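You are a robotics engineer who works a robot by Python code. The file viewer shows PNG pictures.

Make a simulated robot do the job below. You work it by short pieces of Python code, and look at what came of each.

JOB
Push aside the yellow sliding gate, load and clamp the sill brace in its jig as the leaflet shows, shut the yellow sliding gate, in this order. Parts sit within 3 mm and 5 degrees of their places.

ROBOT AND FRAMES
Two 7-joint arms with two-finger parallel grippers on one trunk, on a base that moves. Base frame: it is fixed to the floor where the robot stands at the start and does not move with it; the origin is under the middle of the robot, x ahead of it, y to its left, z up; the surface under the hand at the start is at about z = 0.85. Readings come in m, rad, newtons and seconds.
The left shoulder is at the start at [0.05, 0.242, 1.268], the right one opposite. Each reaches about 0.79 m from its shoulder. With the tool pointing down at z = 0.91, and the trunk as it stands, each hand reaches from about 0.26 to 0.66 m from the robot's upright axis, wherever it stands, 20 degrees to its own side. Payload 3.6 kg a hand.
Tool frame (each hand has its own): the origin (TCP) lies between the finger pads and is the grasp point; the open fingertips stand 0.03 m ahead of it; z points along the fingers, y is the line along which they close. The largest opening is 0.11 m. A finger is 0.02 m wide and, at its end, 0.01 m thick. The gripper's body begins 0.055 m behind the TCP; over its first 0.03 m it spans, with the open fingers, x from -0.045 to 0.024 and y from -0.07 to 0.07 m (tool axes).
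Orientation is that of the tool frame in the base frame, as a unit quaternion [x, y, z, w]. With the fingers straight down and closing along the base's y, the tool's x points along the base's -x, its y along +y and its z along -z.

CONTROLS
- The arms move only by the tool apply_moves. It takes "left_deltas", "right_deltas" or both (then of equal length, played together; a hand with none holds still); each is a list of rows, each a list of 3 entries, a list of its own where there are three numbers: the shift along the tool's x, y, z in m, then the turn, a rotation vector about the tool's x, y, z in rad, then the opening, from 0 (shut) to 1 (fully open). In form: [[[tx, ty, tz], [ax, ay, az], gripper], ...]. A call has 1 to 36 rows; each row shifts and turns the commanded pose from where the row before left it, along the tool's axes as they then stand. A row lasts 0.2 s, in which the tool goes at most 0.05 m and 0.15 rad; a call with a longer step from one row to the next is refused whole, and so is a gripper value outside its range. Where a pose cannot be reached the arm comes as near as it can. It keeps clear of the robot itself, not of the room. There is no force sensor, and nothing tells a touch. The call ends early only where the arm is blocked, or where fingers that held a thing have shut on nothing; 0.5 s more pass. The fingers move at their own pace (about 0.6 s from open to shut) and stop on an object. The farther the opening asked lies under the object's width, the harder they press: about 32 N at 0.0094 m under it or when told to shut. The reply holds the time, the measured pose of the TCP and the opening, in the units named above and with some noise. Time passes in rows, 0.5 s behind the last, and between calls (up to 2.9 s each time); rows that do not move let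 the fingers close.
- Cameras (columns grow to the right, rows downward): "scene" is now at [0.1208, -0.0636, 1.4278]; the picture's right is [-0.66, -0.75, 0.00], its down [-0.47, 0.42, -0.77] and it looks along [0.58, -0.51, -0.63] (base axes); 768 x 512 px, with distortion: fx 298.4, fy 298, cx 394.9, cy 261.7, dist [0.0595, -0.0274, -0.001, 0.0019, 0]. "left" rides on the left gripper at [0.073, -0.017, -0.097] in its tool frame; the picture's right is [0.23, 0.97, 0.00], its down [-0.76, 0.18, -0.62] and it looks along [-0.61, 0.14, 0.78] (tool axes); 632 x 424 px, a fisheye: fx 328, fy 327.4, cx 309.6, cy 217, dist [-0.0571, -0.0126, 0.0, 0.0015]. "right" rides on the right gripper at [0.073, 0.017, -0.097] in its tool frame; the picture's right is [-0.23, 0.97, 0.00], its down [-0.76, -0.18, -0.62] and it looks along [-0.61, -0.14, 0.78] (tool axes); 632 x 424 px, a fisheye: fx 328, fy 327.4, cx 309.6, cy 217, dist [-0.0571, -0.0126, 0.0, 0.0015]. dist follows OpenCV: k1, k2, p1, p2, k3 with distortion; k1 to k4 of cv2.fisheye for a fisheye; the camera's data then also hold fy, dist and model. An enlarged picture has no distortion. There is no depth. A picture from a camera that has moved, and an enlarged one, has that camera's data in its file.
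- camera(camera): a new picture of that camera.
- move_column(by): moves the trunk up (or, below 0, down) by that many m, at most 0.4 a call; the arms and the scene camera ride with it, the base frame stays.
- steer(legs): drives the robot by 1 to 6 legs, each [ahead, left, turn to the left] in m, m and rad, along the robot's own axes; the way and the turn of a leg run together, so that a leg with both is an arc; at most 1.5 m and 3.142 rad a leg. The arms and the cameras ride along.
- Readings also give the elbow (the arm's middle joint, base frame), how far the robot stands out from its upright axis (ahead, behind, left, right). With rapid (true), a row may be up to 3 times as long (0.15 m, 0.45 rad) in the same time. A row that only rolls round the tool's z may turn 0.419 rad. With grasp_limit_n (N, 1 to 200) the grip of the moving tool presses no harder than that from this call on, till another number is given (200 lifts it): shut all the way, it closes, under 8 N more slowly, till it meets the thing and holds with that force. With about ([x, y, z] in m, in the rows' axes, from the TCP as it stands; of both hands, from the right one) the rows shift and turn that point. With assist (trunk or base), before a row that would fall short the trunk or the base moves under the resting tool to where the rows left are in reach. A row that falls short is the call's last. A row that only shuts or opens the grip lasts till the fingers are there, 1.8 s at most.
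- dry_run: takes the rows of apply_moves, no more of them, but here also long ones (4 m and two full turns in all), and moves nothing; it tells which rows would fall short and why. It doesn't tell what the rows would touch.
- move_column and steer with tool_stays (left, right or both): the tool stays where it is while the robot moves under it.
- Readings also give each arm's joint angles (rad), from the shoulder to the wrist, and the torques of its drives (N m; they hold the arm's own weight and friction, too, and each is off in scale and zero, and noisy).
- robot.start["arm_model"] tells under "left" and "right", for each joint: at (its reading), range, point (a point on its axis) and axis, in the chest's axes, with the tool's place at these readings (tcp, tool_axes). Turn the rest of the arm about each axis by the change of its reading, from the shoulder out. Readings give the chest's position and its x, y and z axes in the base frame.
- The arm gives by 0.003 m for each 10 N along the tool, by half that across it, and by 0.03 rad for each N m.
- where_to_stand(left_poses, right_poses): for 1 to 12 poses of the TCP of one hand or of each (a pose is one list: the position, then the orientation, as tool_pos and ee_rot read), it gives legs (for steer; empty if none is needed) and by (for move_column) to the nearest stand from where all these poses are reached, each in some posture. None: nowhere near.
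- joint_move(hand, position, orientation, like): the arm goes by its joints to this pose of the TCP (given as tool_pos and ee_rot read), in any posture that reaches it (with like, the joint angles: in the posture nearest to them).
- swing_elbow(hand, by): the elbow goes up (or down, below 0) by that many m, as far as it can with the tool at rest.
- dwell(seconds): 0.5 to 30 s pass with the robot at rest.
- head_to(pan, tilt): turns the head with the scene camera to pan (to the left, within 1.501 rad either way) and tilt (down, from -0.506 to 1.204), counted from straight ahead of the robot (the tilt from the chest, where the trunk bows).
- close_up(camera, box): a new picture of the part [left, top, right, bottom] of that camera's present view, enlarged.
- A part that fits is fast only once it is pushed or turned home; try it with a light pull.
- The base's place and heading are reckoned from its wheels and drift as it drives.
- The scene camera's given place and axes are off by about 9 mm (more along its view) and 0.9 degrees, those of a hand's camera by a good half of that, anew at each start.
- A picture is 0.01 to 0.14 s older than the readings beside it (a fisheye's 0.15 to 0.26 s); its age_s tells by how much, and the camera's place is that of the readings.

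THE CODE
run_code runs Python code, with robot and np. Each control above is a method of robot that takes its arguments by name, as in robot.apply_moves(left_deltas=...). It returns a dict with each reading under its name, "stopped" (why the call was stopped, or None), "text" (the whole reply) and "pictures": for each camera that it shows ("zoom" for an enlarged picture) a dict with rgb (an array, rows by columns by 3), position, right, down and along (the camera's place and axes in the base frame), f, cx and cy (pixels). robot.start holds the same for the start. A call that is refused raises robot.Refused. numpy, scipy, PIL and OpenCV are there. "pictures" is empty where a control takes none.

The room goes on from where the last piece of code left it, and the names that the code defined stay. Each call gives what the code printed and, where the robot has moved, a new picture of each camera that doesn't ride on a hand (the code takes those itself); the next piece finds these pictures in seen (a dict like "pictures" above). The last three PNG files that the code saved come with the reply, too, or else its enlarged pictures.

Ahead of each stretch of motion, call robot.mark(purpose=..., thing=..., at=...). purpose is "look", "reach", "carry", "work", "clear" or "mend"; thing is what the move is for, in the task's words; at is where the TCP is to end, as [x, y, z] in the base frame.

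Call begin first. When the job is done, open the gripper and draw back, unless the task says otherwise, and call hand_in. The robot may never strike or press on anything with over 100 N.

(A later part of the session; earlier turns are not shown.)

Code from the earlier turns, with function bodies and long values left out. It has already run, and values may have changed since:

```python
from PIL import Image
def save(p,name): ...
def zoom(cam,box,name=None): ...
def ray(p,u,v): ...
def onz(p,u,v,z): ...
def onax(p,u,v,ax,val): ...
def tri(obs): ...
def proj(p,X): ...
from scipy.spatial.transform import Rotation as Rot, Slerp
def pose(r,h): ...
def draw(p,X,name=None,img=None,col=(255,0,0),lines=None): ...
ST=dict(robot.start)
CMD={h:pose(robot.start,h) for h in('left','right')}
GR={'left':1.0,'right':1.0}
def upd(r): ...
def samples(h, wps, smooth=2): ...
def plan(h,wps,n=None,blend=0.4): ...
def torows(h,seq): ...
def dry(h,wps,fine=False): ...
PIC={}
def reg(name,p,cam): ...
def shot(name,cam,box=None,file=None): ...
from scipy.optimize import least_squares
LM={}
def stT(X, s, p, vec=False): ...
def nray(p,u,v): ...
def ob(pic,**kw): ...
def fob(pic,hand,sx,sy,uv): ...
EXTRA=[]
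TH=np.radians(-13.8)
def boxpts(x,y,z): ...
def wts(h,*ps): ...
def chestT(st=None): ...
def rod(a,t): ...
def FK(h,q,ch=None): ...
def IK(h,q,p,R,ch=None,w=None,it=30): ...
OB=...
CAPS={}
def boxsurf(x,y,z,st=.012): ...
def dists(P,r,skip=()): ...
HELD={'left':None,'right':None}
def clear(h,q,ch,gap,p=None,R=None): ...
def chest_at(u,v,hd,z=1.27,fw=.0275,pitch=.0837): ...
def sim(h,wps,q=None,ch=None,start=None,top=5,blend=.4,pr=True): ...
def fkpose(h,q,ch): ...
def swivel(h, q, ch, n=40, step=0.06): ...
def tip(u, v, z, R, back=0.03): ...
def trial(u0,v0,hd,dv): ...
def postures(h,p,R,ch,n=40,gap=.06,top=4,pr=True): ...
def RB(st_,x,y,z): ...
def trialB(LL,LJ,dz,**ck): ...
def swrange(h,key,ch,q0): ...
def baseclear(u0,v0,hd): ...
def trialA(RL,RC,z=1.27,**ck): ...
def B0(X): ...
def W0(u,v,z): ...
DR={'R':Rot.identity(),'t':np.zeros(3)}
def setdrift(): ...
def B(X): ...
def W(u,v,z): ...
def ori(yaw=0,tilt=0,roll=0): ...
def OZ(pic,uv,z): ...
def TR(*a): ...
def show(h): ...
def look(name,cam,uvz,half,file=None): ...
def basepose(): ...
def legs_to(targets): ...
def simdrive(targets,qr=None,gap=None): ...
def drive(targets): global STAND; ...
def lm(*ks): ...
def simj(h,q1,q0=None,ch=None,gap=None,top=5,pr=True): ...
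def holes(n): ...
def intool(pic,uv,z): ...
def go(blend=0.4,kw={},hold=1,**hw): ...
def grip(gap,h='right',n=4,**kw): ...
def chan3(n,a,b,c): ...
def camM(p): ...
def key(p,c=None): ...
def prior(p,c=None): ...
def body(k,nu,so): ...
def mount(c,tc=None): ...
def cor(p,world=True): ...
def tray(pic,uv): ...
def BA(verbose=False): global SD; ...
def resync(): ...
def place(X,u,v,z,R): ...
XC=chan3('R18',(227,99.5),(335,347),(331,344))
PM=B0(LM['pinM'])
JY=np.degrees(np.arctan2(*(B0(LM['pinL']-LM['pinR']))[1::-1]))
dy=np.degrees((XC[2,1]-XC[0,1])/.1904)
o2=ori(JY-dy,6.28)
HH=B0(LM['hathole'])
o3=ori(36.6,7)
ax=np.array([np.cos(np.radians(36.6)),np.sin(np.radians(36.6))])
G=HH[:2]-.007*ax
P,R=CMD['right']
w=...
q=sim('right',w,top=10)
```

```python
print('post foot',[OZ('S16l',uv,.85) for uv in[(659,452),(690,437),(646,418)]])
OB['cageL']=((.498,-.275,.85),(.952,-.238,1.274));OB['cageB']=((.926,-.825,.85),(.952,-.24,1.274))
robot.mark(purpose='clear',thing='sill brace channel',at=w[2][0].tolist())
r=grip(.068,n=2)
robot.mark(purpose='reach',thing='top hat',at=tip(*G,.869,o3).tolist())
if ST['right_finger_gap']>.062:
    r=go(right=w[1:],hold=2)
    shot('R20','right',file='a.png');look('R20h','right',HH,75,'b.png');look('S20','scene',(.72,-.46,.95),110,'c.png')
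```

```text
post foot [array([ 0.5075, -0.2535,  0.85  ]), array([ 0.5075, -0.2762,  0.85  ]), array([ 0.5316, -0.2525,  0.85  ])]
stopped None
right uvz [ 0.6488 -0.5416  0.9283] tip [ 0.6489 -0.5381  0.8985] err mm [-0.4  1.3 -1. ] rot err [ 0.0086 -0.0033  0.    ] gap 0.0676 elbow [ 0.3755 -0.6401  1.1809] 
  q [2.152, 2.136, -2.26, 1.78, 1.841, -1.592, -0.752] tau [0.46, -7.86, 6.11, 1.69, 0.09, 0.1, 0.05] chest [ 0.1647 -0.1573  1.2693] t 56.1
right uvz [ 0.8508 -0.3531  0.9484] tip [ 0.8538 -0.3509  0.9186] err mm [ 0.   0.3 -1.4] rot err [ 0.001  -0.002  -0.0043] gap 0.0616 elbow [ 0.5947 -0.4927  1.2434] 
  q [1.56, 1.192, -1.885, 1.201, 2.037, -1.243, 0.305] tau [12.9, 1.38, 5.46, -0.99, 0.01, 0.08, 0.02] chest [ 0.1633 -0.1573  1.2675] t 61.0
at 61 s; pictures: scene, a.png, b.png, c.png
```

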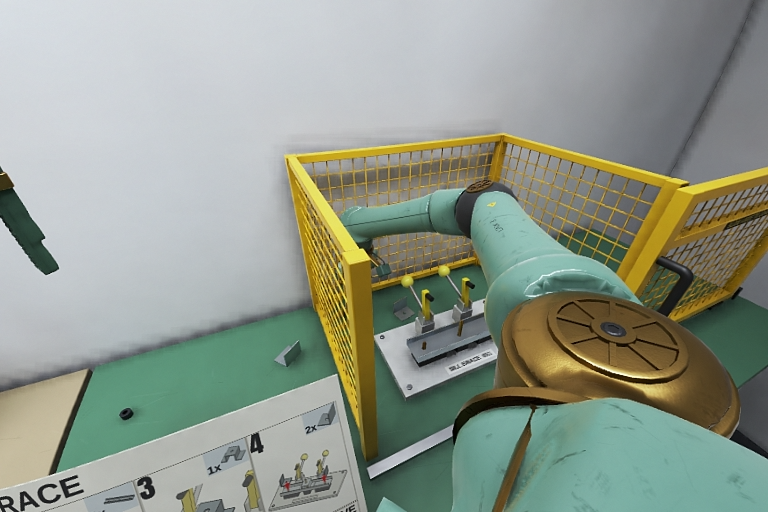

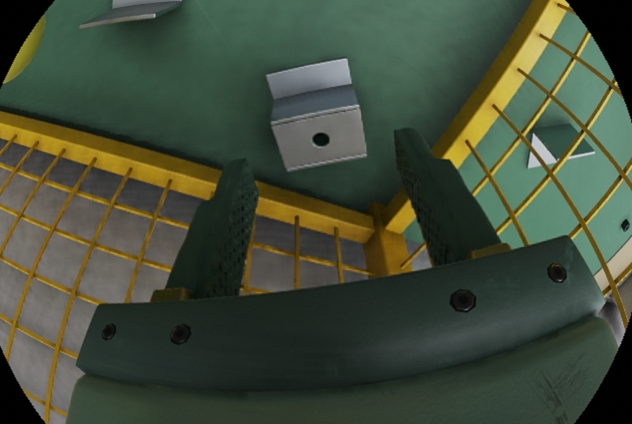

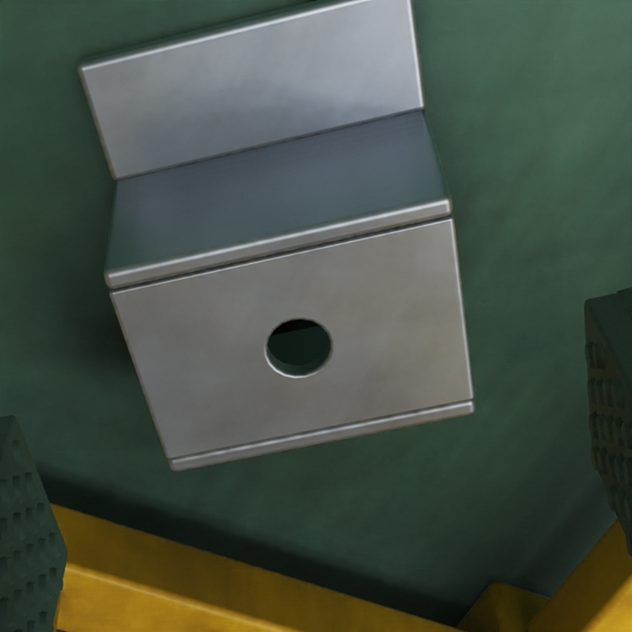

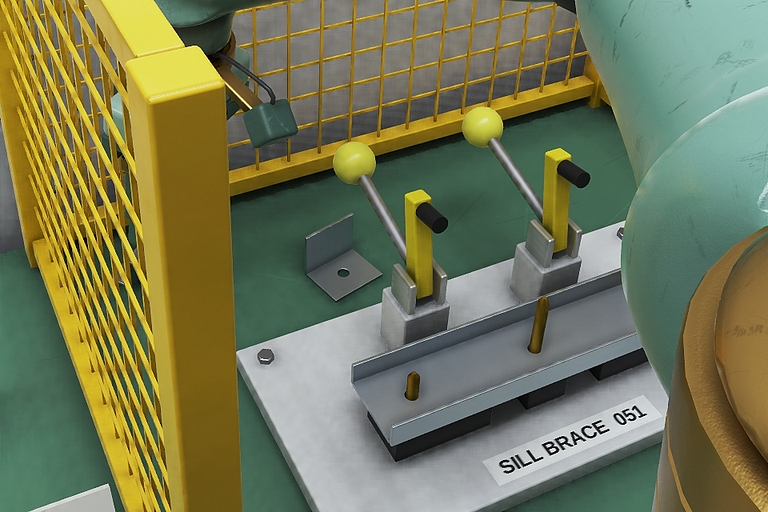

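```python
OB['cageL']=((.505,-.278,.85),(.952,-.25,1.274));OB['cageB']=((.922,-.825,.85),(.952,-.25,1.274))
ob('R20h',hathole=(298.5,348),hatA=(106,274),hatB=(450,200),hatC=(474,412),hatD=(172,470),hatE=(81,68));ob('R20',angBtl=(157,15),angBtr=(81,26),angAtl=(594,152),angAfr=(528,167))
ob('L3h',hatA=None)
EXTRA.append(lambda lm:np.array([lm['hathole'][2]-lm[k][2] for k in('hatA','hatB','hatC','hatD')]+[lm['angBhole'][2]-lm[k][2] for k in('hatE','hatF')])/.0004)
BA();lm('hathole','hatA','hatB','hatC','hatD','hatE');resync()
HH=B0(LM['hathole']);c=np.array([OZ('R20h',uv,HH[2]) for uv in[(106,274),(450,200),(474,412),(172,470),(298.5,348)]]);print(c,c[:4].mean(0))
hy=np.degrees(np.arctan2(*(c[1]+c[2]-c[0]-c[3])[1::-1]))-90;print(hy,np.linalg.norm(c[1]-c[0]),np.linalg.norm(c[2]-c[1]))
o3=ori(hy,7);ax=np.array([np.cos(np.radians(hy)),np.sin(np.radians(hy))]);G=c[4,:2]-.007*ax
w=[(tip(*G,.895,o3),o3,.062,.07),(tip(*G,HH[2]-.0115,o3),o3,.062,.06)];sim('right',w)
if abs(hy-36.6)<3 and np.linalg.norm(c[4,:2]-[.8636,-.344])<.004:
    r=go(right=w,hold=0);r=grip(0,n=4);shot('R21h','right',[235,85,415,265],'a.png')
    robot.mark(purpose='carry',thing='top hat',at=W(.649,-.549,.946).tolist())
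    r=go(right=[(CMD['right'][0]+W0(-.002,-.002,.025),CMD['right'][1],None,.05)],hold=0);shot('R22h','right',[235,85,415,265],'b.png')
```

```text
rms 0.66 [(('R11b', -1, 1), 2.9, 0.8), (('S17', 'bMFL'), 2.5, 1.7), (('S17', 'bMFR'), 2.2, 1.5), (('S17', 'bRFL'), 1.8, 1.3), (('S6a', 'angAtl'), 1.7, 1.3)]
hathole [ 0.8642 -0.3443  0.8805]
hatA [ 0.8642 -0.3737  0.8805]
hatB [ 0.8362 -0.3353  0.8804]
hatC [ 0.8637 -0.3151  0.8805]
hatD [ 0.892  -0.353   0.8805]
hatE [ 0.8502 -0.3839  0.8527]
true-cmd mm [-1.4  0.2  0.2] rot [ 0.0026 -0.004  -0.0043] tip [ 0.8524 -0.351   0.9203]
[[ 0.8641 -0.3737  0.8805]
 [ 0.8361 -0.3355  0.8805]
 [ 0.8639 -0.3149  0.8805]
 [ 0.8921 -0.3531  0.8805]
 [ 0.8643 -0.3443  0.8805]] [ 0.8641 -0.3443  0.8805]
36.39078466334847 0.04733262373451413 0.03460384948999512
right 7 rows ikerr 0.0002 dq 0.04 q [ 1.43  1.09 -1.88  1.04  2.07 -1.12  0.19] margin [1.41 1.38 0.68 1.   0.79 1.62 2.71] elbow [ 0.6011 -0.4679  1.2192] 
     body-cageL 17@4, fingers-table 18@6, body-cageB 19@4, fore-cageB 30@4, fingers-cageL 31@4
right uvz [ 0.858  -0.3519  0.8988] tip [ 0.8609 -0.3497  0.869 ] err mm [ 2.3 -1.3  0.1] rot err [ 0.0019  0.0006 -0.0005] gap 0.0616 elbow [ 0.5994 -0.4712  1.218 ] 
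  q [1.417, 1.094, -1.862, 1.042, 2.063, -1.121, 0.188] tau [13.28, 2.79, 4.64, -0.85, -0.13, 0.17, 0.08] chest [ 0.1633 -0.1572  1.2675] t 62.7
stopped None
right uvz [ 0.8577 -0.3514  0.8992] tip [ 0.8606 -0.3491  0.8694] err mm [ 2.  -0.8  0.5] rot err [ 0.0045 -0.0005  0.002 ] gap 0.0482 elbow [ 0.5994 -0.4712  1.218 ] 
  q [1.415, 1.094, -1.859, 1.044, 2.061, -1.122, 0.185] tau [12.24, 2.84, 4.43, -1.09, 0.1, 0.18, 0.1] chest [ 0.1631 -0.1573  1.2675] t 63.9
right uvz [ 0.8545 -0.3529  0.925 ] tip [ 0.8574 -0.3507  0.8952] err mm [ 0.8 -0.3  1.3] rot err [0.0015 0.0003 0.0077] gap 0.0482 elbow [ 0.5983 -0.4816  1.2295] 
  q [1.475, 1.145, -1.85, 1.119, 2.044, -1.19, 0.243] tau [13.31, 2.36, 5.78, -1.37, 0.03, 0.12, 0.04] chest [ 0.1633 -0.1573  1.2675] t 65.2
at 65 s; pictures: scene, a.png, b.png
```

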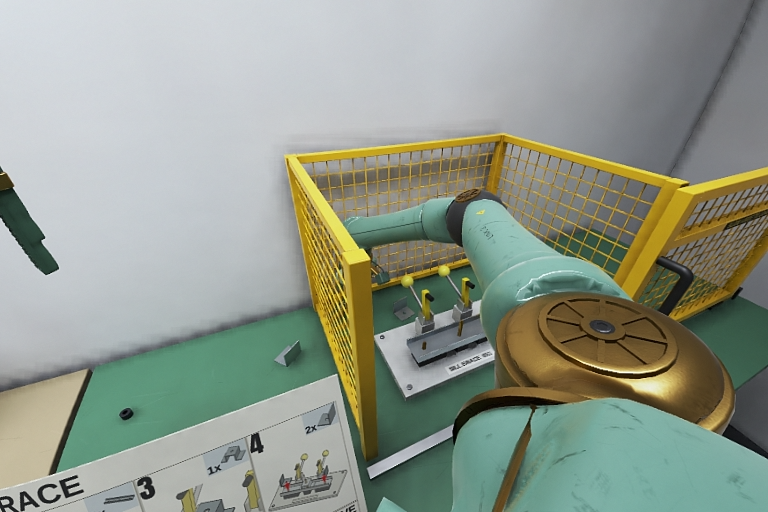

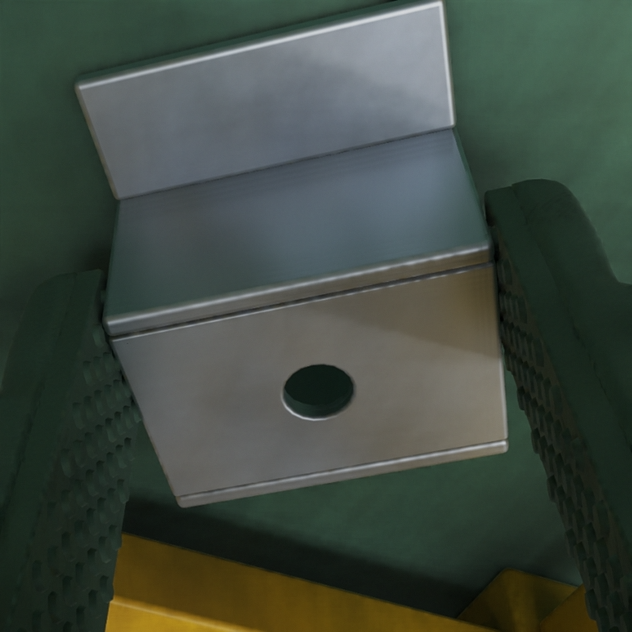

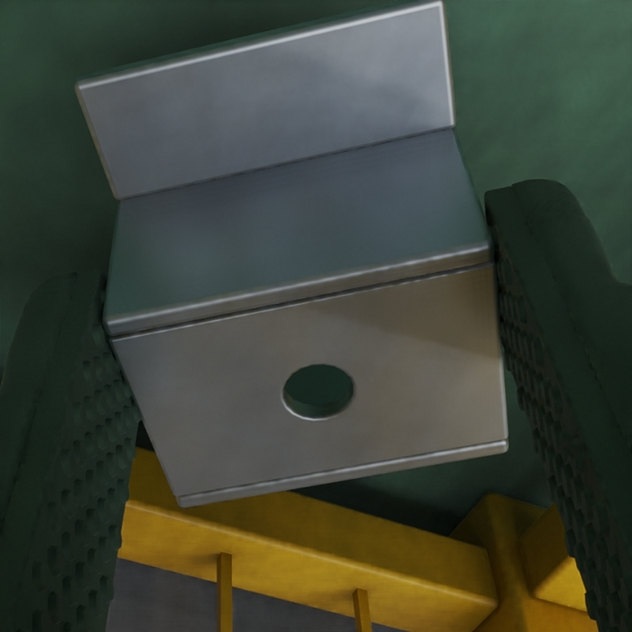

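```python
def pnp(obs,X0,R0,world=False):
    rs=[(ray(cor(p,world),*uv),np.array(m,float)) for p,uv,m in obs]
    def res(x):
        R=Rot.from_rotvec(x[3:])*R0;return np.concatenate([np.cross(x[:3]+R.apply(m)-o_,d) for (o_,d),m in rs])*1000
    s=least_squares(res,np.r_[X0,0,0,0]);print('pnp res mm',np.round(np.linalg.norm(s.fun.reshape(-1,3),axis=1),2),'pos',s.x[:3],'drot deg',np.degrees(s.x[3:]));return s.x[:3],Rot.from_rotvec(s.x[3:])*R0
def yawR(y): return DR['R'].inv()*Rot.from_euler('z',TH+np.radians(y))
a_,b_=.0173,.02367
HATM=[(-a_,-b_,0),(-a_,b_,0),(a_,b_,0),(a_,-b_,0),(0,0,0),(-a_,-b_,-.0278),(-a_,b_,-.0278)]
XH,RHt=pnp([('R22h',uv,m) for uv,m in zip([(105,320),(491,245),(508,451),(180,507),(318.5,391.5),(118,198),(455,127)],HATM)],[-.008,0,.02],o3.inv()*yawR(hy))
HELD['right']=XH+RHt.apply(np.vstack([boxsurf((-.035,.035),(-.024,.024),(-.0305,-.028)),boxsurf((-.017,.017),(-.024,.024),(-.003,0))]))
PM=B0(LM['pinM']);o4=ori(JY,7)
w=[(tip(G[0]-.02,G[1]-.018,1.045,o3),o3,None,.16),(place(XH,PM[0]-.005,PM[1],1.06,o4),o4,None,.18),(place(XH,PM[0],PM[1],.975,o4),o4,None,.12),(place(XH,PM[0],PM[1],.954,o4),o4,None,.05)]
q=sim('right',w,top=10,blend=.5)
r=go(right=w,blend=.5,hold=2)
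shot('R23','right',file='a.png');shot('R23w','right',[170,0,430,10],'b.png');look('S23','scene',(.65,-.53,.92),70,'c.png');shot('R23h','right',[235,85,415,265]);shot('R23F','right',[297,195,417,315])
```

```text
pnp res mm [0.3  0.26 0.1  0.16 0.18 0.24 0.11] pos [-0.0084  0.0003  0.0199] drot deg [ 0.0686  0.3528 -0.1653]
right 21 rows ikerr 0.0002 dq 0.14 q [ 2.09  2.14 -2.08  1.81  1.97 -1.75 -0.7 ] margin [0.88 0.42 0.48 0.63 0.61 0.86 2.3 ] elbow [ 0.3698 -0.644   1.1908] 
     held-pinM -4@18, fingers-pinM -1@20, held-cageB 18@0, body-cageL 20@0, body-cageB 22@0, held-armL 23@10, body-armR 26@20, held-chan 26@20, body-padR 27@20, held-postR 27@19
right uvz [ 0.6503 -0.551   0.9721] tip [ 0.6502 -0.5472  0.9423] err mm [ 1.4 -1.  -0.6] rot err [0.0044 0.0017 0.0054] gap 0.0482 elbow [ 0.3697 -0.6452  1.1896] 
  q [2.108, 2.145, -2.096, 1.803, 1.97, -1.756, -0.71] tau [0.16, -6.64, 7.09, 1.59, 0.13, 0.08, 0.06] chest [ 0.1642 -0.158   1.2707] t 69.9
at 70 s; pictures: scene, a.png, b.png, c.png
```

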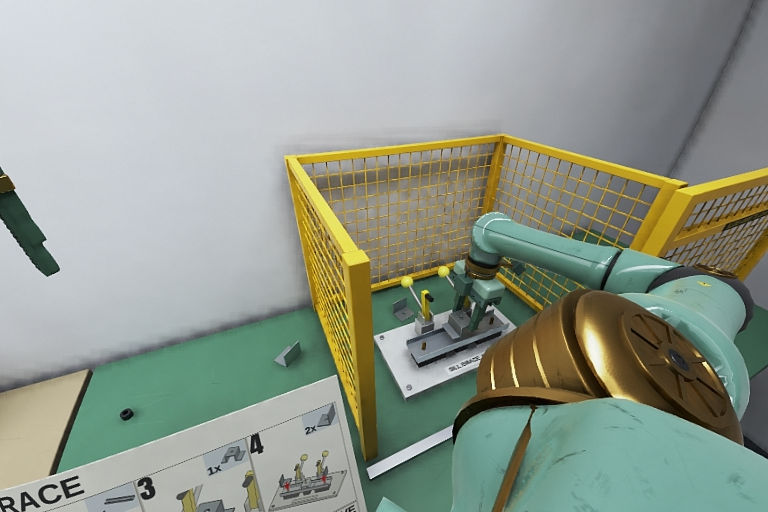

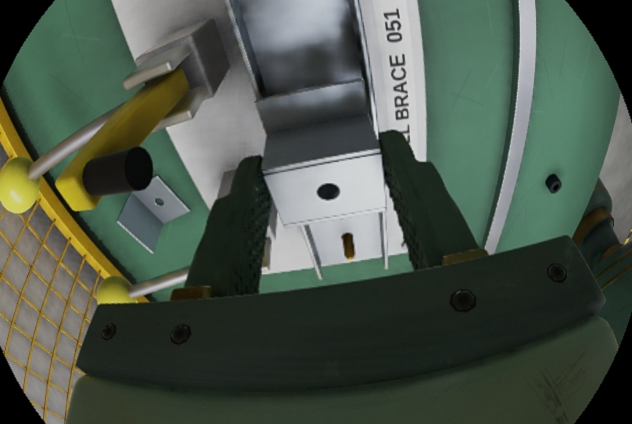

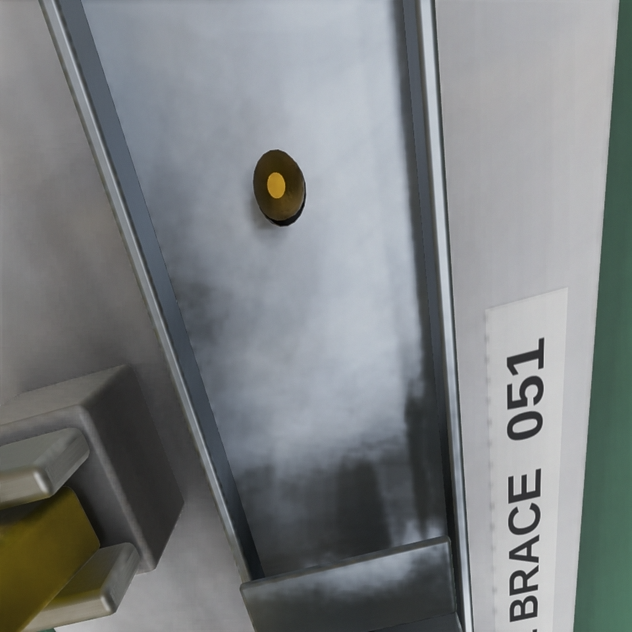

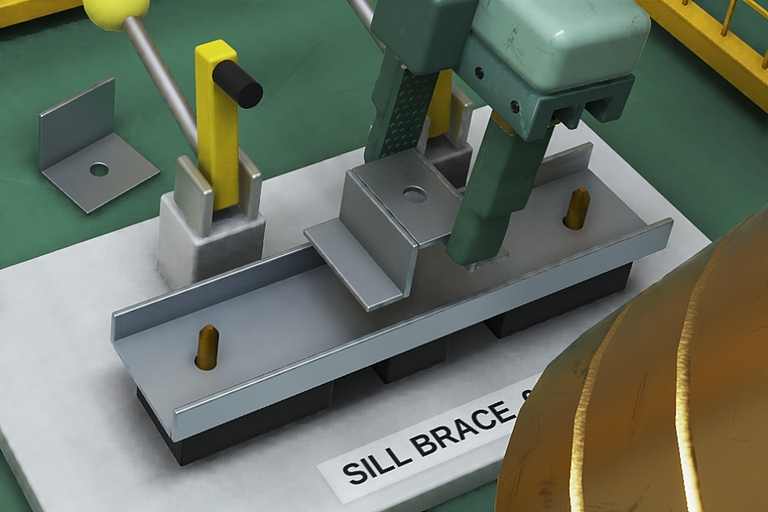

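```python
def sheet(file,*ns,g=1.0): Image.fromarray(np.clip(np.hstack([PIC[n]['rgb'] for n in ns])*float(g),0,255).astype(np.uint8)).save(file)
shot('R23b','right',[105,160,210,260]);sheet('a.png','R23h','R23F','R23b',g=1.2)
```

```text
at 70 s; pictures: a.png
```

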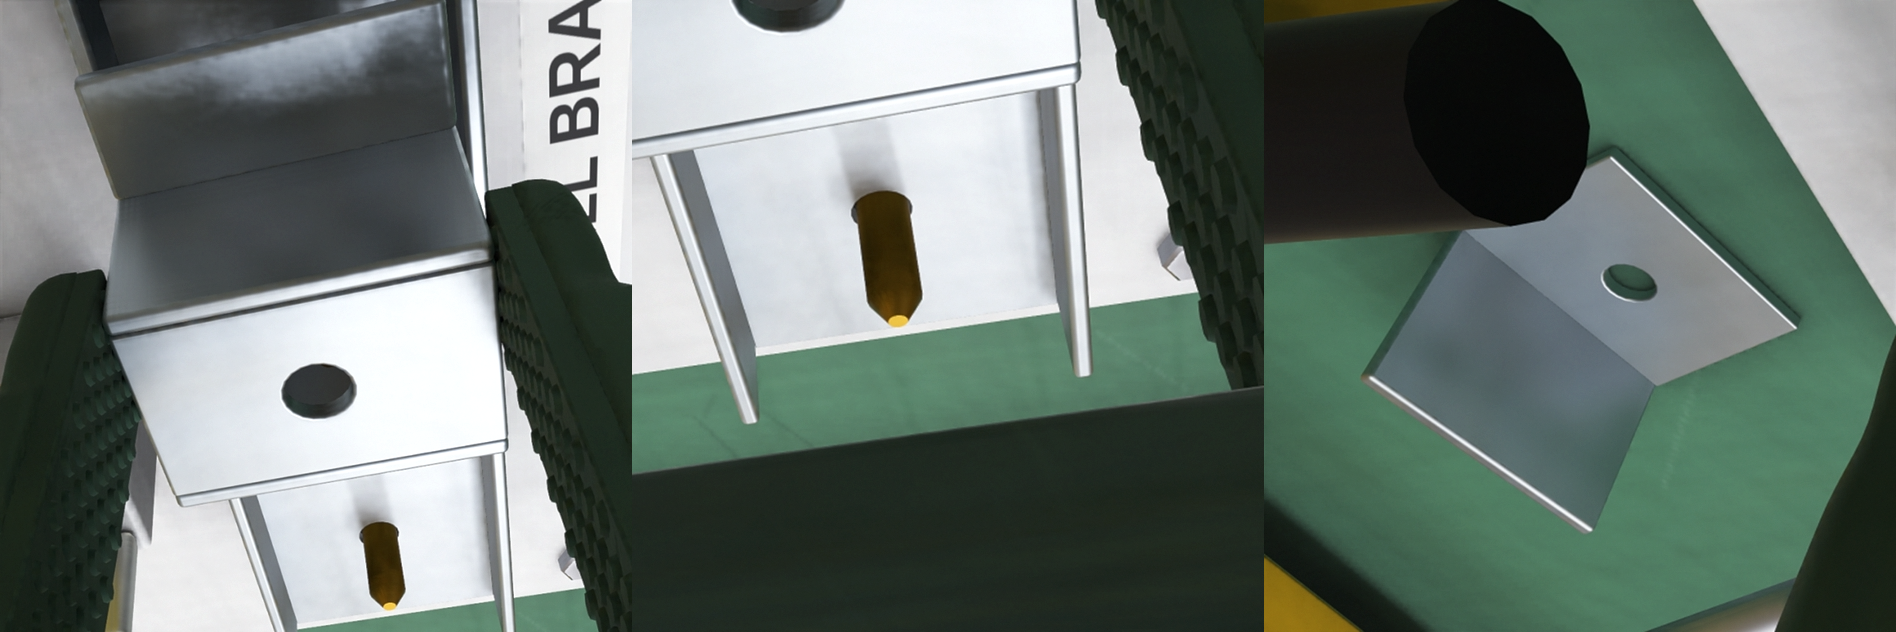

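```python
ob('R23F',pinL=(266,321));ob('R23w',pinR=(276,185),labR=(568,287));ob('R23h',h23=(318.5,391.5));ob('R23b',angBhole=(365,282),angBfr=(348,154),angBfl=(534,329),angBtr=(102,378),angBtl=(326,532))
ob('S23',h23=(415,194.5),pinL=(209,325.5),pinR=(583,189.5),angBhole=(99.5,169.5),labL=(345,505))
BA();resync();P,R=CMD['right'];print('hole-pin',np.round((B(P+R.apply(XH))-B0(LM['pinM']))*1000,2),np.round(B0(LM['h23']-LM['pinM'])*1000,2),'yaw',B0((R*RHt).apply([1,0,0])),B0((R*RHt).apply([0,0,1])))
print('flanges',[OZ('R23F',uv,.8975) for uv in[(125,346),(425,304)]],[OZ('R23w',uv,.8975) for uv in[(140,185),(416,185),(258,570),(441,500)]])
PM=B0(LM['pinM']);o4=yawR(JY)*RHt.inv()
if np.linalg.norm((LM['h23']-LM['pinM'])[:2])<.003:
    r=go(right=[(place(XH,PM[0],PM[1],.950,o4),o4,None,.01),(place(XH,PM[0],PM[1],.9425,o4),o4,None,.02)],hold=1)
    shot('R24h','right',[235,65,415,245]);shot('R24w','right',[170,0,430,10]);sheet('a.png','R24h','R24w');look('S24','scene',(.65,-.53,.92),64,'b.png')
```

```text
rms 0.65 [(('R11b', -1, 1), 2.9, 0.8), (('S17', 'bMFL'), 2.5, 1.7), (('S17', 'bMFR'), 2.1, 1.5), (('R17w', 'pinR'), 1.8, 1.2), (('S17', 'bRFL'), 1.8, 1.3)]
true-cmd mm [ 1.7 -1.3 -0.3] rot [0.0068 0.0019 0.0054] tip [ 0.6506 -0.5475  0.9426]
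hole-pin [ 1.66 -1.22  7.57] [ 1.71 -0.16  6.59] yaw [-0.0164  0.9999  0.0007] [ 0.0003 -0.0007  1.    ]
flanges [array([ 0.6727, -0.413 ,  0.8975]), array([ 0.6229, -0.4129,  0.8975])] [array([ 0.6747, -0.6394,  0.8975]), array([ 0.625 , -0.6291,  0.8975]), array([ 0.6754, -0.5663,  0.8975]), array([ 0.6252, -0.5736,  0.8975])]
right uvz [ 0.6486 -0.5493  0.9623] tip [ 0.6485 -0.5455  0.9325] err mm [-0.3  0.8  1.1] rot err [-0.0006  0.0023 -0.0027] gap 0.0482 elbow [ 0.3713 -0.6441  1.1868] 
  q [2.115, 2.147, -2.133, 1.798, 1.941, -1.717, -0.721] tau [0.47, -7.57, 6.62, 1.61, 0.07, 0.14, 0.04] chest [ 0.1642 -0.1581  1.2707] t 71.6
at 72 s; pictures: scene, a.png, b.png
```

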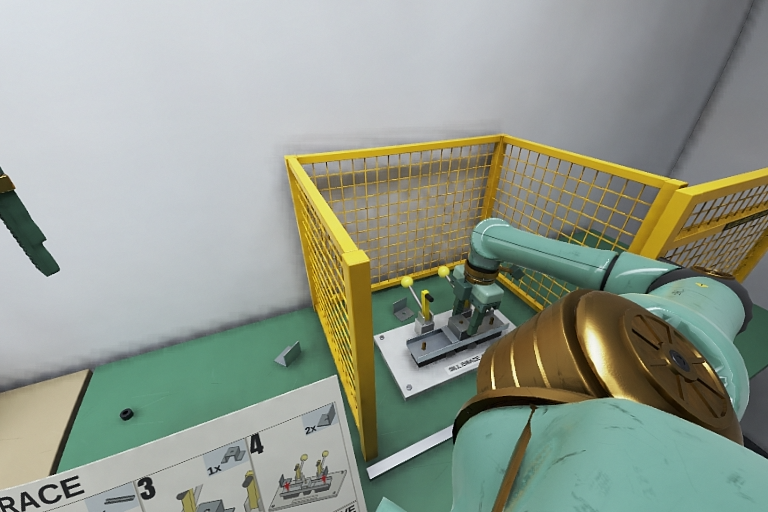

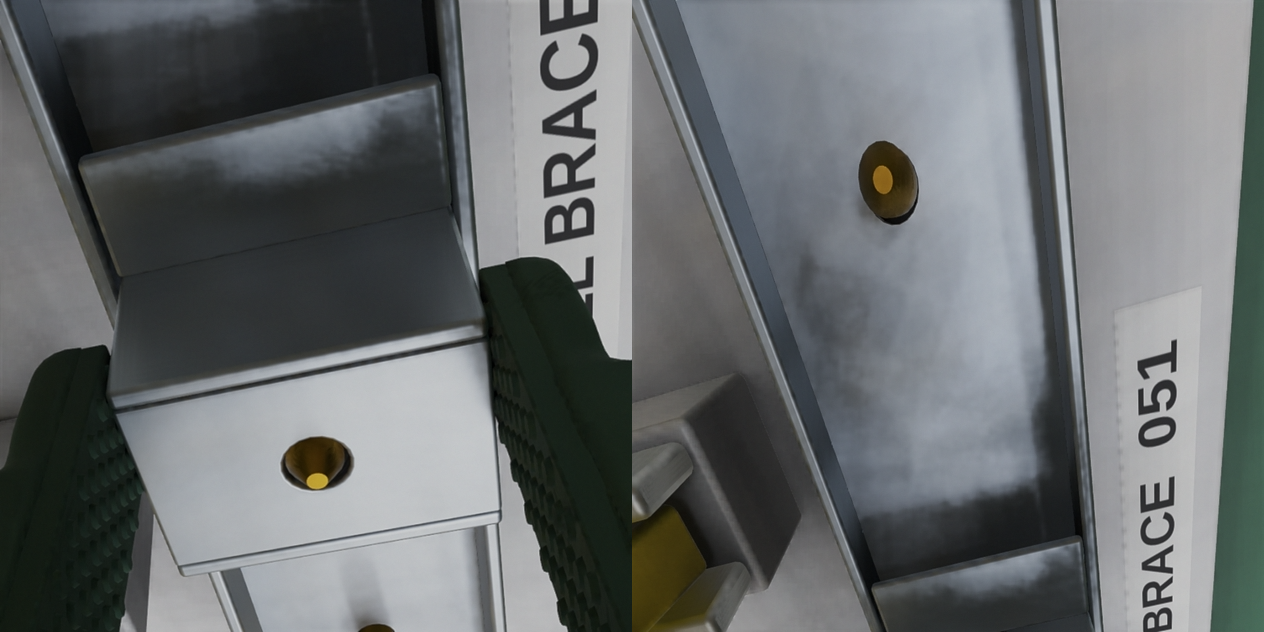

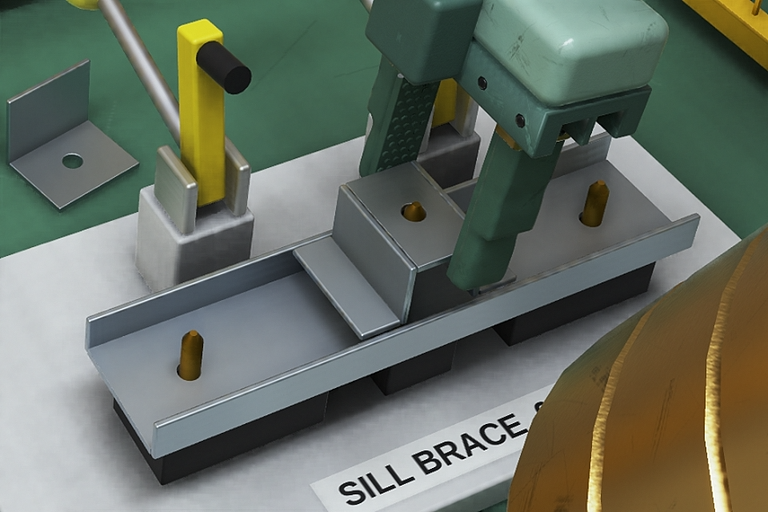

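```python
ob('R24h',pinM=(317,481));ob('R24w',pinR=(251,180),labR=(570,286));BA();resync()
P,R=CMD['right'];print(B(P+R.apply(XH)))
r=go(right=[(place(XH,PM[0]+.0003,PM[1],.9275,o4),o4,None,.018)],hold=1)
shot('R25h','right',[235,65,415,245]);shot('R25w','right',[170,0,430,10]);sheet('a.png','R25h','R25w');look('S25','scene',(.65,-.53,.92),64,'b.png')
```

```text
rms 0.65 [(('R11b', -1, 1), 2.9, 0.8), (('S17', 'bMFL'), 2.5, 1.7), (('S17', 'bMFR'), 2.1, 1.5), (('R17w', 'pinR'), 1.8, 1.2), (('S17', 'bRFL'), 1.8, 1.3)]
true-cmd mm [-0.1 -0.2  0.5] rot [-0.0009  0.0022 -0.0026] tip [ 0.6486 -0.5466  0.9319]
[ 0.6484 -0.5395  0.943 ]
right uvz [ 0.6506 -0.5489  0.9473] tip [ 0.6506 -0.5451  0.9175] err mm [1.4 1.2 1.1] rot err [-0.0014 -0.0021 -0.0018] gap 0.0482 elbow [ 0.3721 -0.6408  1.1802] 
  q [2.159, 2.154, -2.189, 1.778, 1.901, -1.691, -0.74] tau [-0.41, -7.47, 5.41, 1.74, 0.08, 0.32, 0.02] chest [ 0.1637 -0.1581  1.2708] t 73.3
at 73 s; pictures: scene, a.png, b.png
```

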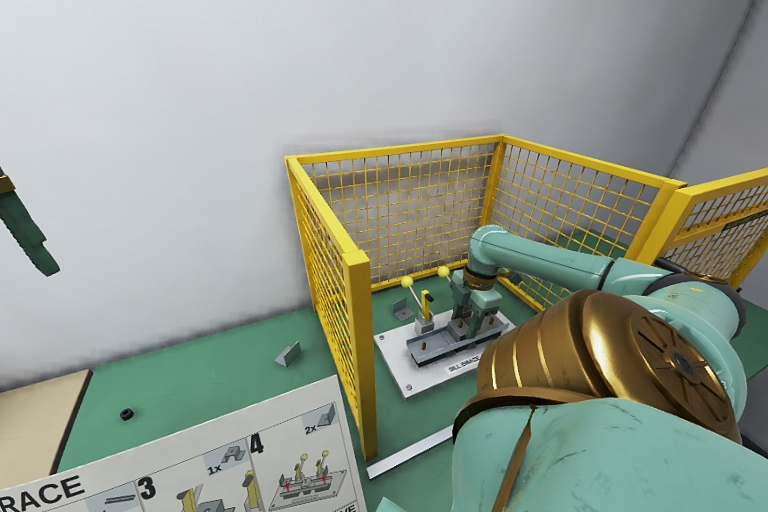

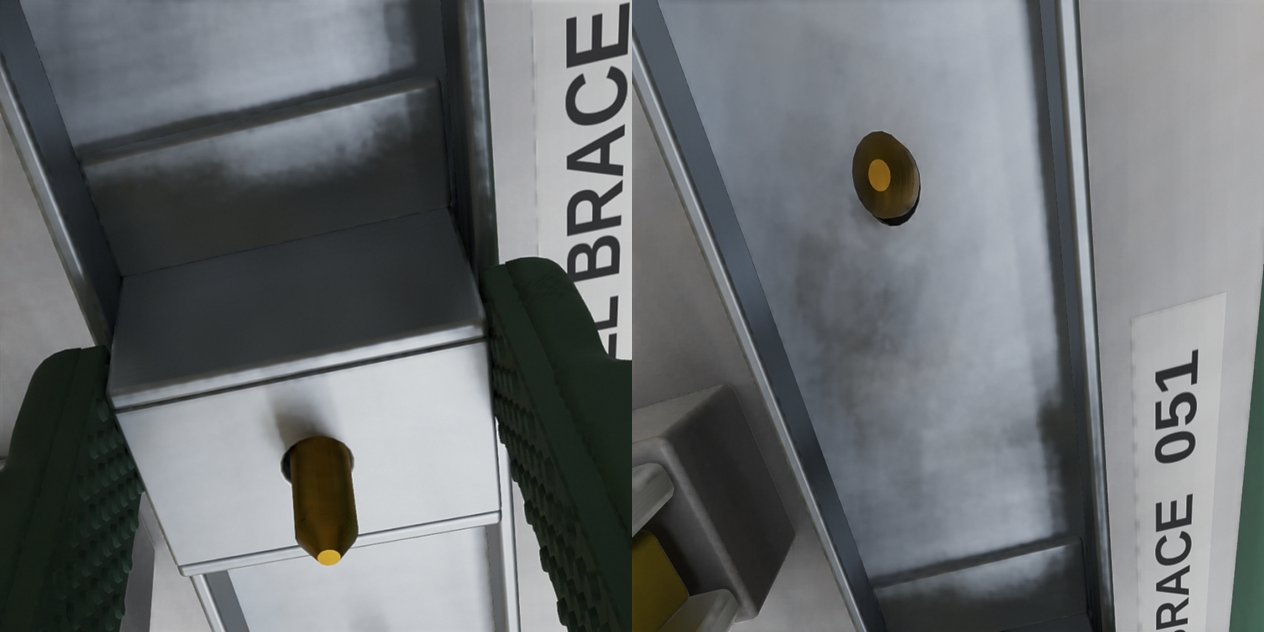

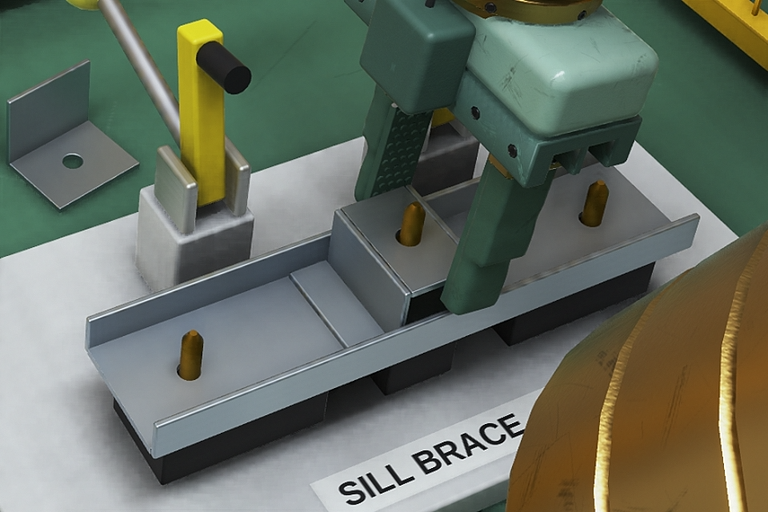

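```python
ob('R25h',pinM=(329,557));ob('R25w',pinR=(247,175),labR=(595,293));ob('S20',ballL=(354,162),ballR=(483,127),angBhole=(343,272),boltBL=(265.5,355),pinL=(414,372.5),pinM=(545,297))
BA();resync();lm('angBtl','angBtr','angBhole','angBfl','angBfr','ballL','ballR','padL','padR')
P,R=CMD['right'];print('hat top',B(P+R.apply(XH)))
print('ball r',21.7/PIC['S20']['f']*((LM['ballL']-cor('S20')['position'])@cor('S20')['along']))
for n in 'LR':
    b=B0(LM['ball'+n]);CAPS['ball'+n]=(b,b+[1e-4,0,0],.0165);CAPS['rod'+n]=((.722,b[1],.92),b,.005)
HELD['right']=None;OB['hat']=((.625,-.5565,.85),(.673,-.5215,.928))
tl,tr=B0(LM['angBtl']),B0(LM['angBtr']);by=np.degrees(np.arctan2(*(tl-tr)[1::-1]));e=(tl-tr)/np.linalg.norm(tl-tr);print(by,np.degrees(np.arctan2(*B0(LM['angBfl']-LM['angBfr'])[1::-1])))
for lean in(-14,-18,-22,-26):
    for sh in(.008,.012):
        o5=ori(by,lean);g=(tl+tr)/2+sh*e;p=tip(g[0],g[1],.878,o5);q,er=IK('right',[1.4,1.1,-1.8,1,1.8,-1.6,-.3],p,o5,it=100);d=clear('right',q,chestT(),.024,p,o5)
        print(lean,sh,np.round(q,2),round(er,4),[(k,round(float(v),3)) for k,v in sorted(d.items(),key=lambda kv:kv[1])[:5]])
```

```text
rms 0.65 [(('R11b', -1, 1), 2.9, 0.8), (('S17', 'bMFL'), 2.5, 1.7), (('S17', 'bMFR'), 2.1, 1.5), (('R17w', 'pinR'), 1.8, 1.2), (('S17', 'bRFL'), 1.8, 1.3)]
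true-cmd mm [ 0.2 -0.2  1.5] rot [-0.0018 -0.0016 -0.0013] tip [ 0.6494 -0.5466  0.9179]
angBtl [ 0.8208 -0.4472  0.8894]
angBtr [ 0.832  -0.4934  0.8894]
angBhole [ 0.8089 -0.4749  0.8525]
angBfl [ 0.7838 -0.4565  0.8526]
angBfr [ 0.7954 -0.5028  0.8522]
ballL [ 0.8117 -0.4819  0.9589]
ballR [ 0.8117 -0.5938  0.9591]
padL [ 0.6929 -0.4831  0.9915]
padR [ 0.6934 -0.5942  0.9924]
hat top [ 0.6491 -0.5395  0.929 ]
ball r 0.016088097374530378
103.7161630200581 104.14729637592454
-14 0.008 [ 1.33  1.25 -1.75  1.19  1.8  -1.37 -0.78] 0.0 [(('body', 'ballL'), -0.001), (('fingers', 'ballL'), 0.009), (('body', 'rodL'), 0.01), (('fingers', 'rodL'), 0.017), (('flange', 'ballL'), 0.02)]
-14 0.012 [ 1.33  1.25 -1.75  1.2   1.79 -1.38 -0.76] 0.0 [(('body', 'ballL'), 0.003), (('fingers', 'ballL'), 0.013), (('body', 'rodL'), 0.013), (('fingers', 'rodL'), 0.02), (('flange', 'ballL'), 0.023)]
-18 0.008 [ 1.34  1.24 -1.78  1.21  1.74 -1.41 -0.69] 0.0 [(('body', 'ballL'), 0.005), (('fingers', 'ballL'), 0.015), (('body', 'rodL'), 0.015), (('fingers', 'rodL'), 0.021), (('fingers', 'table'), 0.025)]
-18 0.012 [ 1.34  1.23 -1.78  1.22  1.73 -1.42 -0.68] 0.0 [(('body', 'ballL'), 0.008), (('fingers', 'ballL'), 0.019), (('body', 'rodL'), 0.019), (('fingers', 'rodL'), 0.024), (('fingers', 'table'), 0.025)]
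-22 0.008 [ 1.35  1.21 -1.8   1.23  1.68 -1.45 -0.61] 0.0 [(('body', 'ballL'), 0.01), (('fingers', 'ballL'), 0.02), (('body', 'rodL'), 0.021), (('fingers', 'table'), 0.024), (('fingers', 'rodL'), 0.024)]
-22 0.012 [ 1.35  1.21 -1.8   1.24  1.68 -1.46 -0.6 ] 0.0 [(('body', 'ballL'), 0.014), (('fingers', 'ballL'), 0.023), (('body', 'rodL'), 0.024), (('fingers', 'table'), 0.024), (('fingers', 'rodL'), 0.028)]
-26 0.008 [ 1.36  1.19 -1.83  1.24  1.64 -1.5  -0.54] 0.0001 [(('body', 'ballL'), 0.016), (('fingers', 'table'), 0.024), (('fingers', 'ballL'), 0.024), (('body', 'rodL'), 0.025), (('fingers', 'rodL'), 0.028)]
-26 0.012 [ 1.36  1.18 -1.83  1.25  1.64 -1.5  -0.52] 0.0001 [(('body', 'ballL'), 0.02), (('fingers', 'table'), 0.024), (('fingers', 'ballL'), 0.027), (('body', 'rodL'), 0.029), (('fingers', 'rodL'), 0.032)]
at 73 s; pictures: none, as the robot has not moved
```

```python
by=103.9;o5=ori(by,-24);g=(tl+tr)/2+.011*e
P,R=CMD['right'];pg=tip(g[0],g[1],.878,o5);pre=pg-o5.apply([0,0,.04])
w=[(P+[0,0,.04],R,.06,.1),(P+W0(0,0,.125),R,.05),(pg-o5.apply([0,0,.17])+W0(-.01,-.01,0),o5,.028),(pre,o5,.026,.13)]
q=sim('right',w,top=8);dry('right',w+[(pg,o5)],True)
q=sim('right',[(pg,o5,.026)],q,None,(pre,o5),top=4)
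# angle model: origin hole (top of base), x towards upright, z up
ANG=np.vstack([boxsurf((-.0205,.02),(-.024,.024),(-.0026,0)),boxsurf((.017,.02),(-.024,.024),(0,.037))])
XA=o5.inv().apply(W(*B0(LM['angBhole']))-pg);RA=o5.inv()*yawR(by-90);HELD['right']=XA+RA.apply(ANG)
PL=B0(LM['pinL']);o6=yawR(JY)*RA.inv();GR['right']=0
w2=[(pg+W0(-.003,.012,.018),o5,0,.05),(pg+W0(-.02,.05,.05),o5,0,.1),(tip(.73,-.40,.975,ori(150,-24)),ori(150,-24),0,.12),(place(XA,PL[0],PL[1],.95,o6),o6,0,.12),(place(XA,PL[0],PL[1],.928,o6),o6,0,.05)]
q=sim('right',w2,q,None,(pg,o5),top=10);HELD['right']=None
```

```text
right 17 rows ikerr 0.0002 dq 0.16 q [ 1.55  1.23 -1.95  1.35  1.73 -1.57 -0.49] margin [0.81 0.41 0.39 0.63 0.67 0.83 2.26] elbow [ 0.5858 -0.505   1.2449] 
     fore-cageL -8@11, fingers-hat -4@0, wrist-cageL -1@11, fingers-pinM -1@0, body-padR 9@0, body-armR 12@0, fingers-ballL 22@14, fingers-chan 25@0
every row is in reach
right 3 rows ikerr 0.0000 dq 0.07 q [ 1.45  1.19 -1.96  1.25  1.69 -1.43 -0.57] margin [1.44 1.35 0.6  1.19 1.15 1.33 2.43] elbow [ 0.589  -0.4966  1.2307] 
     body-ballL 16@2, fingers-ballL 24@0, fingers-table 24@2, body-rodL 26@2
right 20 rows ikerr 0.0002 dq 0.17 q [ 1.63  2.01 -2.05  2.41  1.12 -1.25 -1.56] margin [1.3  0.54 0.52 0.08 1.13 1.19 1.43] elbow [ 0.394  -0.6488  1.2591] 
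     fore-cageL -8@6, wrist-cageL -1@6, held-pinL 6@19, held-postL 14@10, held-armL 14@13, held-plate 17@3, body-ballL 18@0, held-rodL 21@9, held-ballL 23@4, fingers-ballL 24@0
at 73 s; pictures: scene
```

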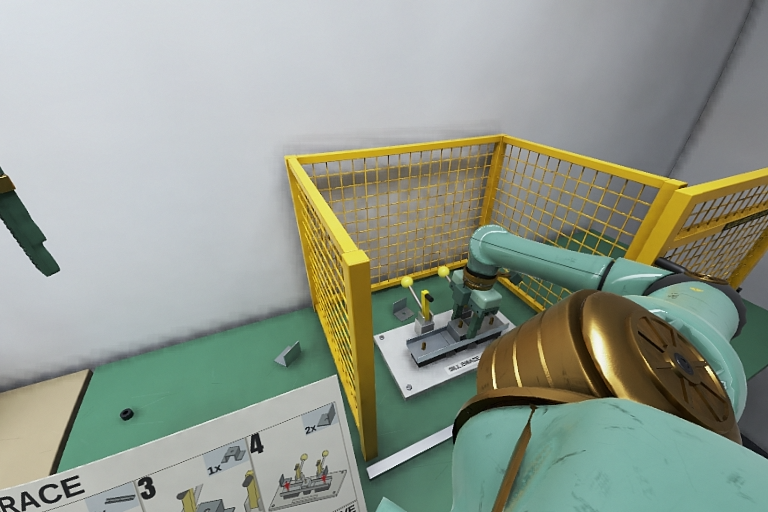

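```python
GR['right']=.06/.11
oa=ori(by,-8)
w=[(P+[0,0,.04],R,.06,.1),(P+W0(0,0,.125),R,.05),(tip(.81,-.425,1.03,oa),oa,.028),(pre,o5,.026,.13)]
q=sim('right',w,top=8);dry('right',w+[(pg,o5)],True)
q=sim('right',[(pg,o5,.026)],q,None,(pre,o5),top=4)
HELD['right']=XA+RA.apply(ANG);GR['right']=0;ob_=ori(by+6,-12);oc=ori(150,-14)
def exitB(pg): 
    t=B(pg+o5.apply([0,0,.03]))
    return [(pg+W0(-.003,.010,.018),o5,0,.05),(tip(t[0]-.015,t[1]+.05,t[2]+.05,ob_),ob_,0,.1),(tip(.73,-.398,.975,oc),oc,0,.12),(place(XA,PL[0],PL[1],.95,o6),o6,0,.12),(place(XA,PL[0],PL[1],.927,o6),o6,0,.05)]
q=sim('right',exitB(pg),q,None,(pg,o5),top=10);HELD['right']=None
```

```text
right 16 rows ikerr 0.0001 dq 0.14 q [ 1.64  1.21 -2.09  1.35  1.75 -1.52 -0.5 ] margin [0.81 0.41 0.39 0.65 0.65 0.85 2.26] elbow [ 0.5887 -0.5012  1.2536] 
     fingers-hat 6@0, body-padR 9@0, body-armR 12@0, fingers-ballL 18@13, fingers-padR 21@0, fingers-postR 22@0, fore-cageL 24@15, fingers-rodL 24@13
every row is in reach
right 3 rows ikerr 0.0000 dq 0.07 q [ 1.54  1.17 -2.1   1.25  1.72 -1.38 -0.58] margin [1.35 1.36 0.47 1.19 1.12 1.38 2.42] elbow [ 0.5925 -0.4921  1.2388] 
     body-ballL 16@2, fingers-ballL 24@1, fingers-table 24@2, fingers-rodL 24@0
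right 19 rows ikerr 0.0002 dq 0.13 q [ 1.75  2.04 -2.13  2.41  1.14 -1.3  -1.59] margin [1.19 0.51 0.44 0.08 1.04 1.29 1.4 ] elbow [ 0.386  -0.6498  1.243 ] 
     held-pinL 5@18, held-postL 16@12, held-armL 18@12, body-ballL 18@0, held-plate 18@2, fingers-ballL 24@0, fingers-table 26@0, held-rodL 27@8, held-ballL 27@4, held-chan 27@18
at 73 s; pictures: scene
```

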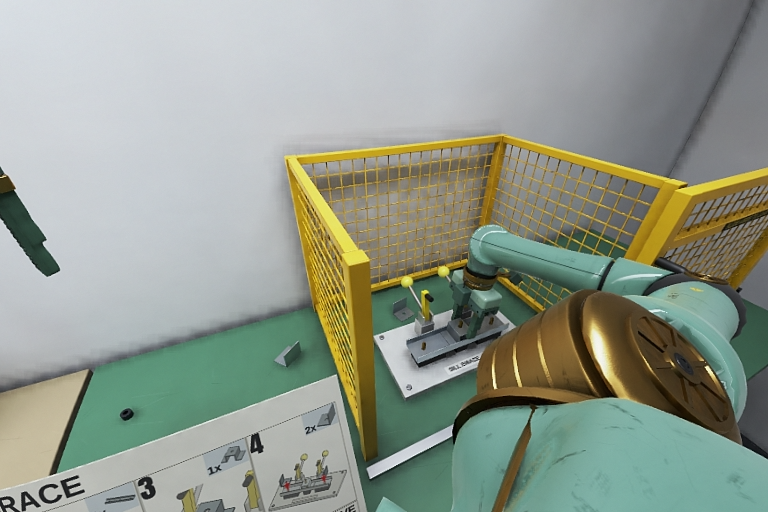

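```python
robot.mark(purpose='clear',thing='top hat',at=w[1][0].tolist())
r=grip(.06,n=2)
robot.mark(purpose='reach',thing='angle',at=pg.tolist())
if ST['right_finger_gap']>.055:
    r=go(right=w,hold=2)
    shot('R26','right',file='a.png');look('R26b','right',(.818,-.473,.87),85,'b.png');look('S26','scene',(.74,-.47,.93),95,'c.png')
```

```text
stopped None
right uvz [ 0.6487 -0.5491  0.9462] tip [ 0.6487 -0.5453  0.9164] err mm [-0.6  1.3 -1.5] rot err [-0.0012  0.0007 -0.0004] gap 0.06 elbow [ 0.372  -0.6409  1.1802] 
  q [2.161, 2.154, -2.196, 1.778, 1.897, -1.686, -0.744] tau [-0.16, -7.15, 6.2, 1.96, 0.01, 0.1, 0.04] chest [ 0.1638 -0.1582  1.2707] t 74.1
right uvz [ 0.8176 -0.432   0.9403] tip [ 0.8207 -0.4439  0.9129] err mm [ 0.6  0.  -1.6] rot err [-0.0034 -0.0036  0.0047] gap 0.0268 elbow [ 0.5866 -0.5041  1.2498] 
  q [1.613, 1.216, -2.044, 1.356, 1.735, -1.538, -0.492] tau [11.82, -0.16, 5.27, -1.35, -0.31, -0.38, 0.03] chest [ 0.1641 -0.1581  1.2706] t 78.2
at 78 s; pictures: scene, a.png, b.png, c.png
```

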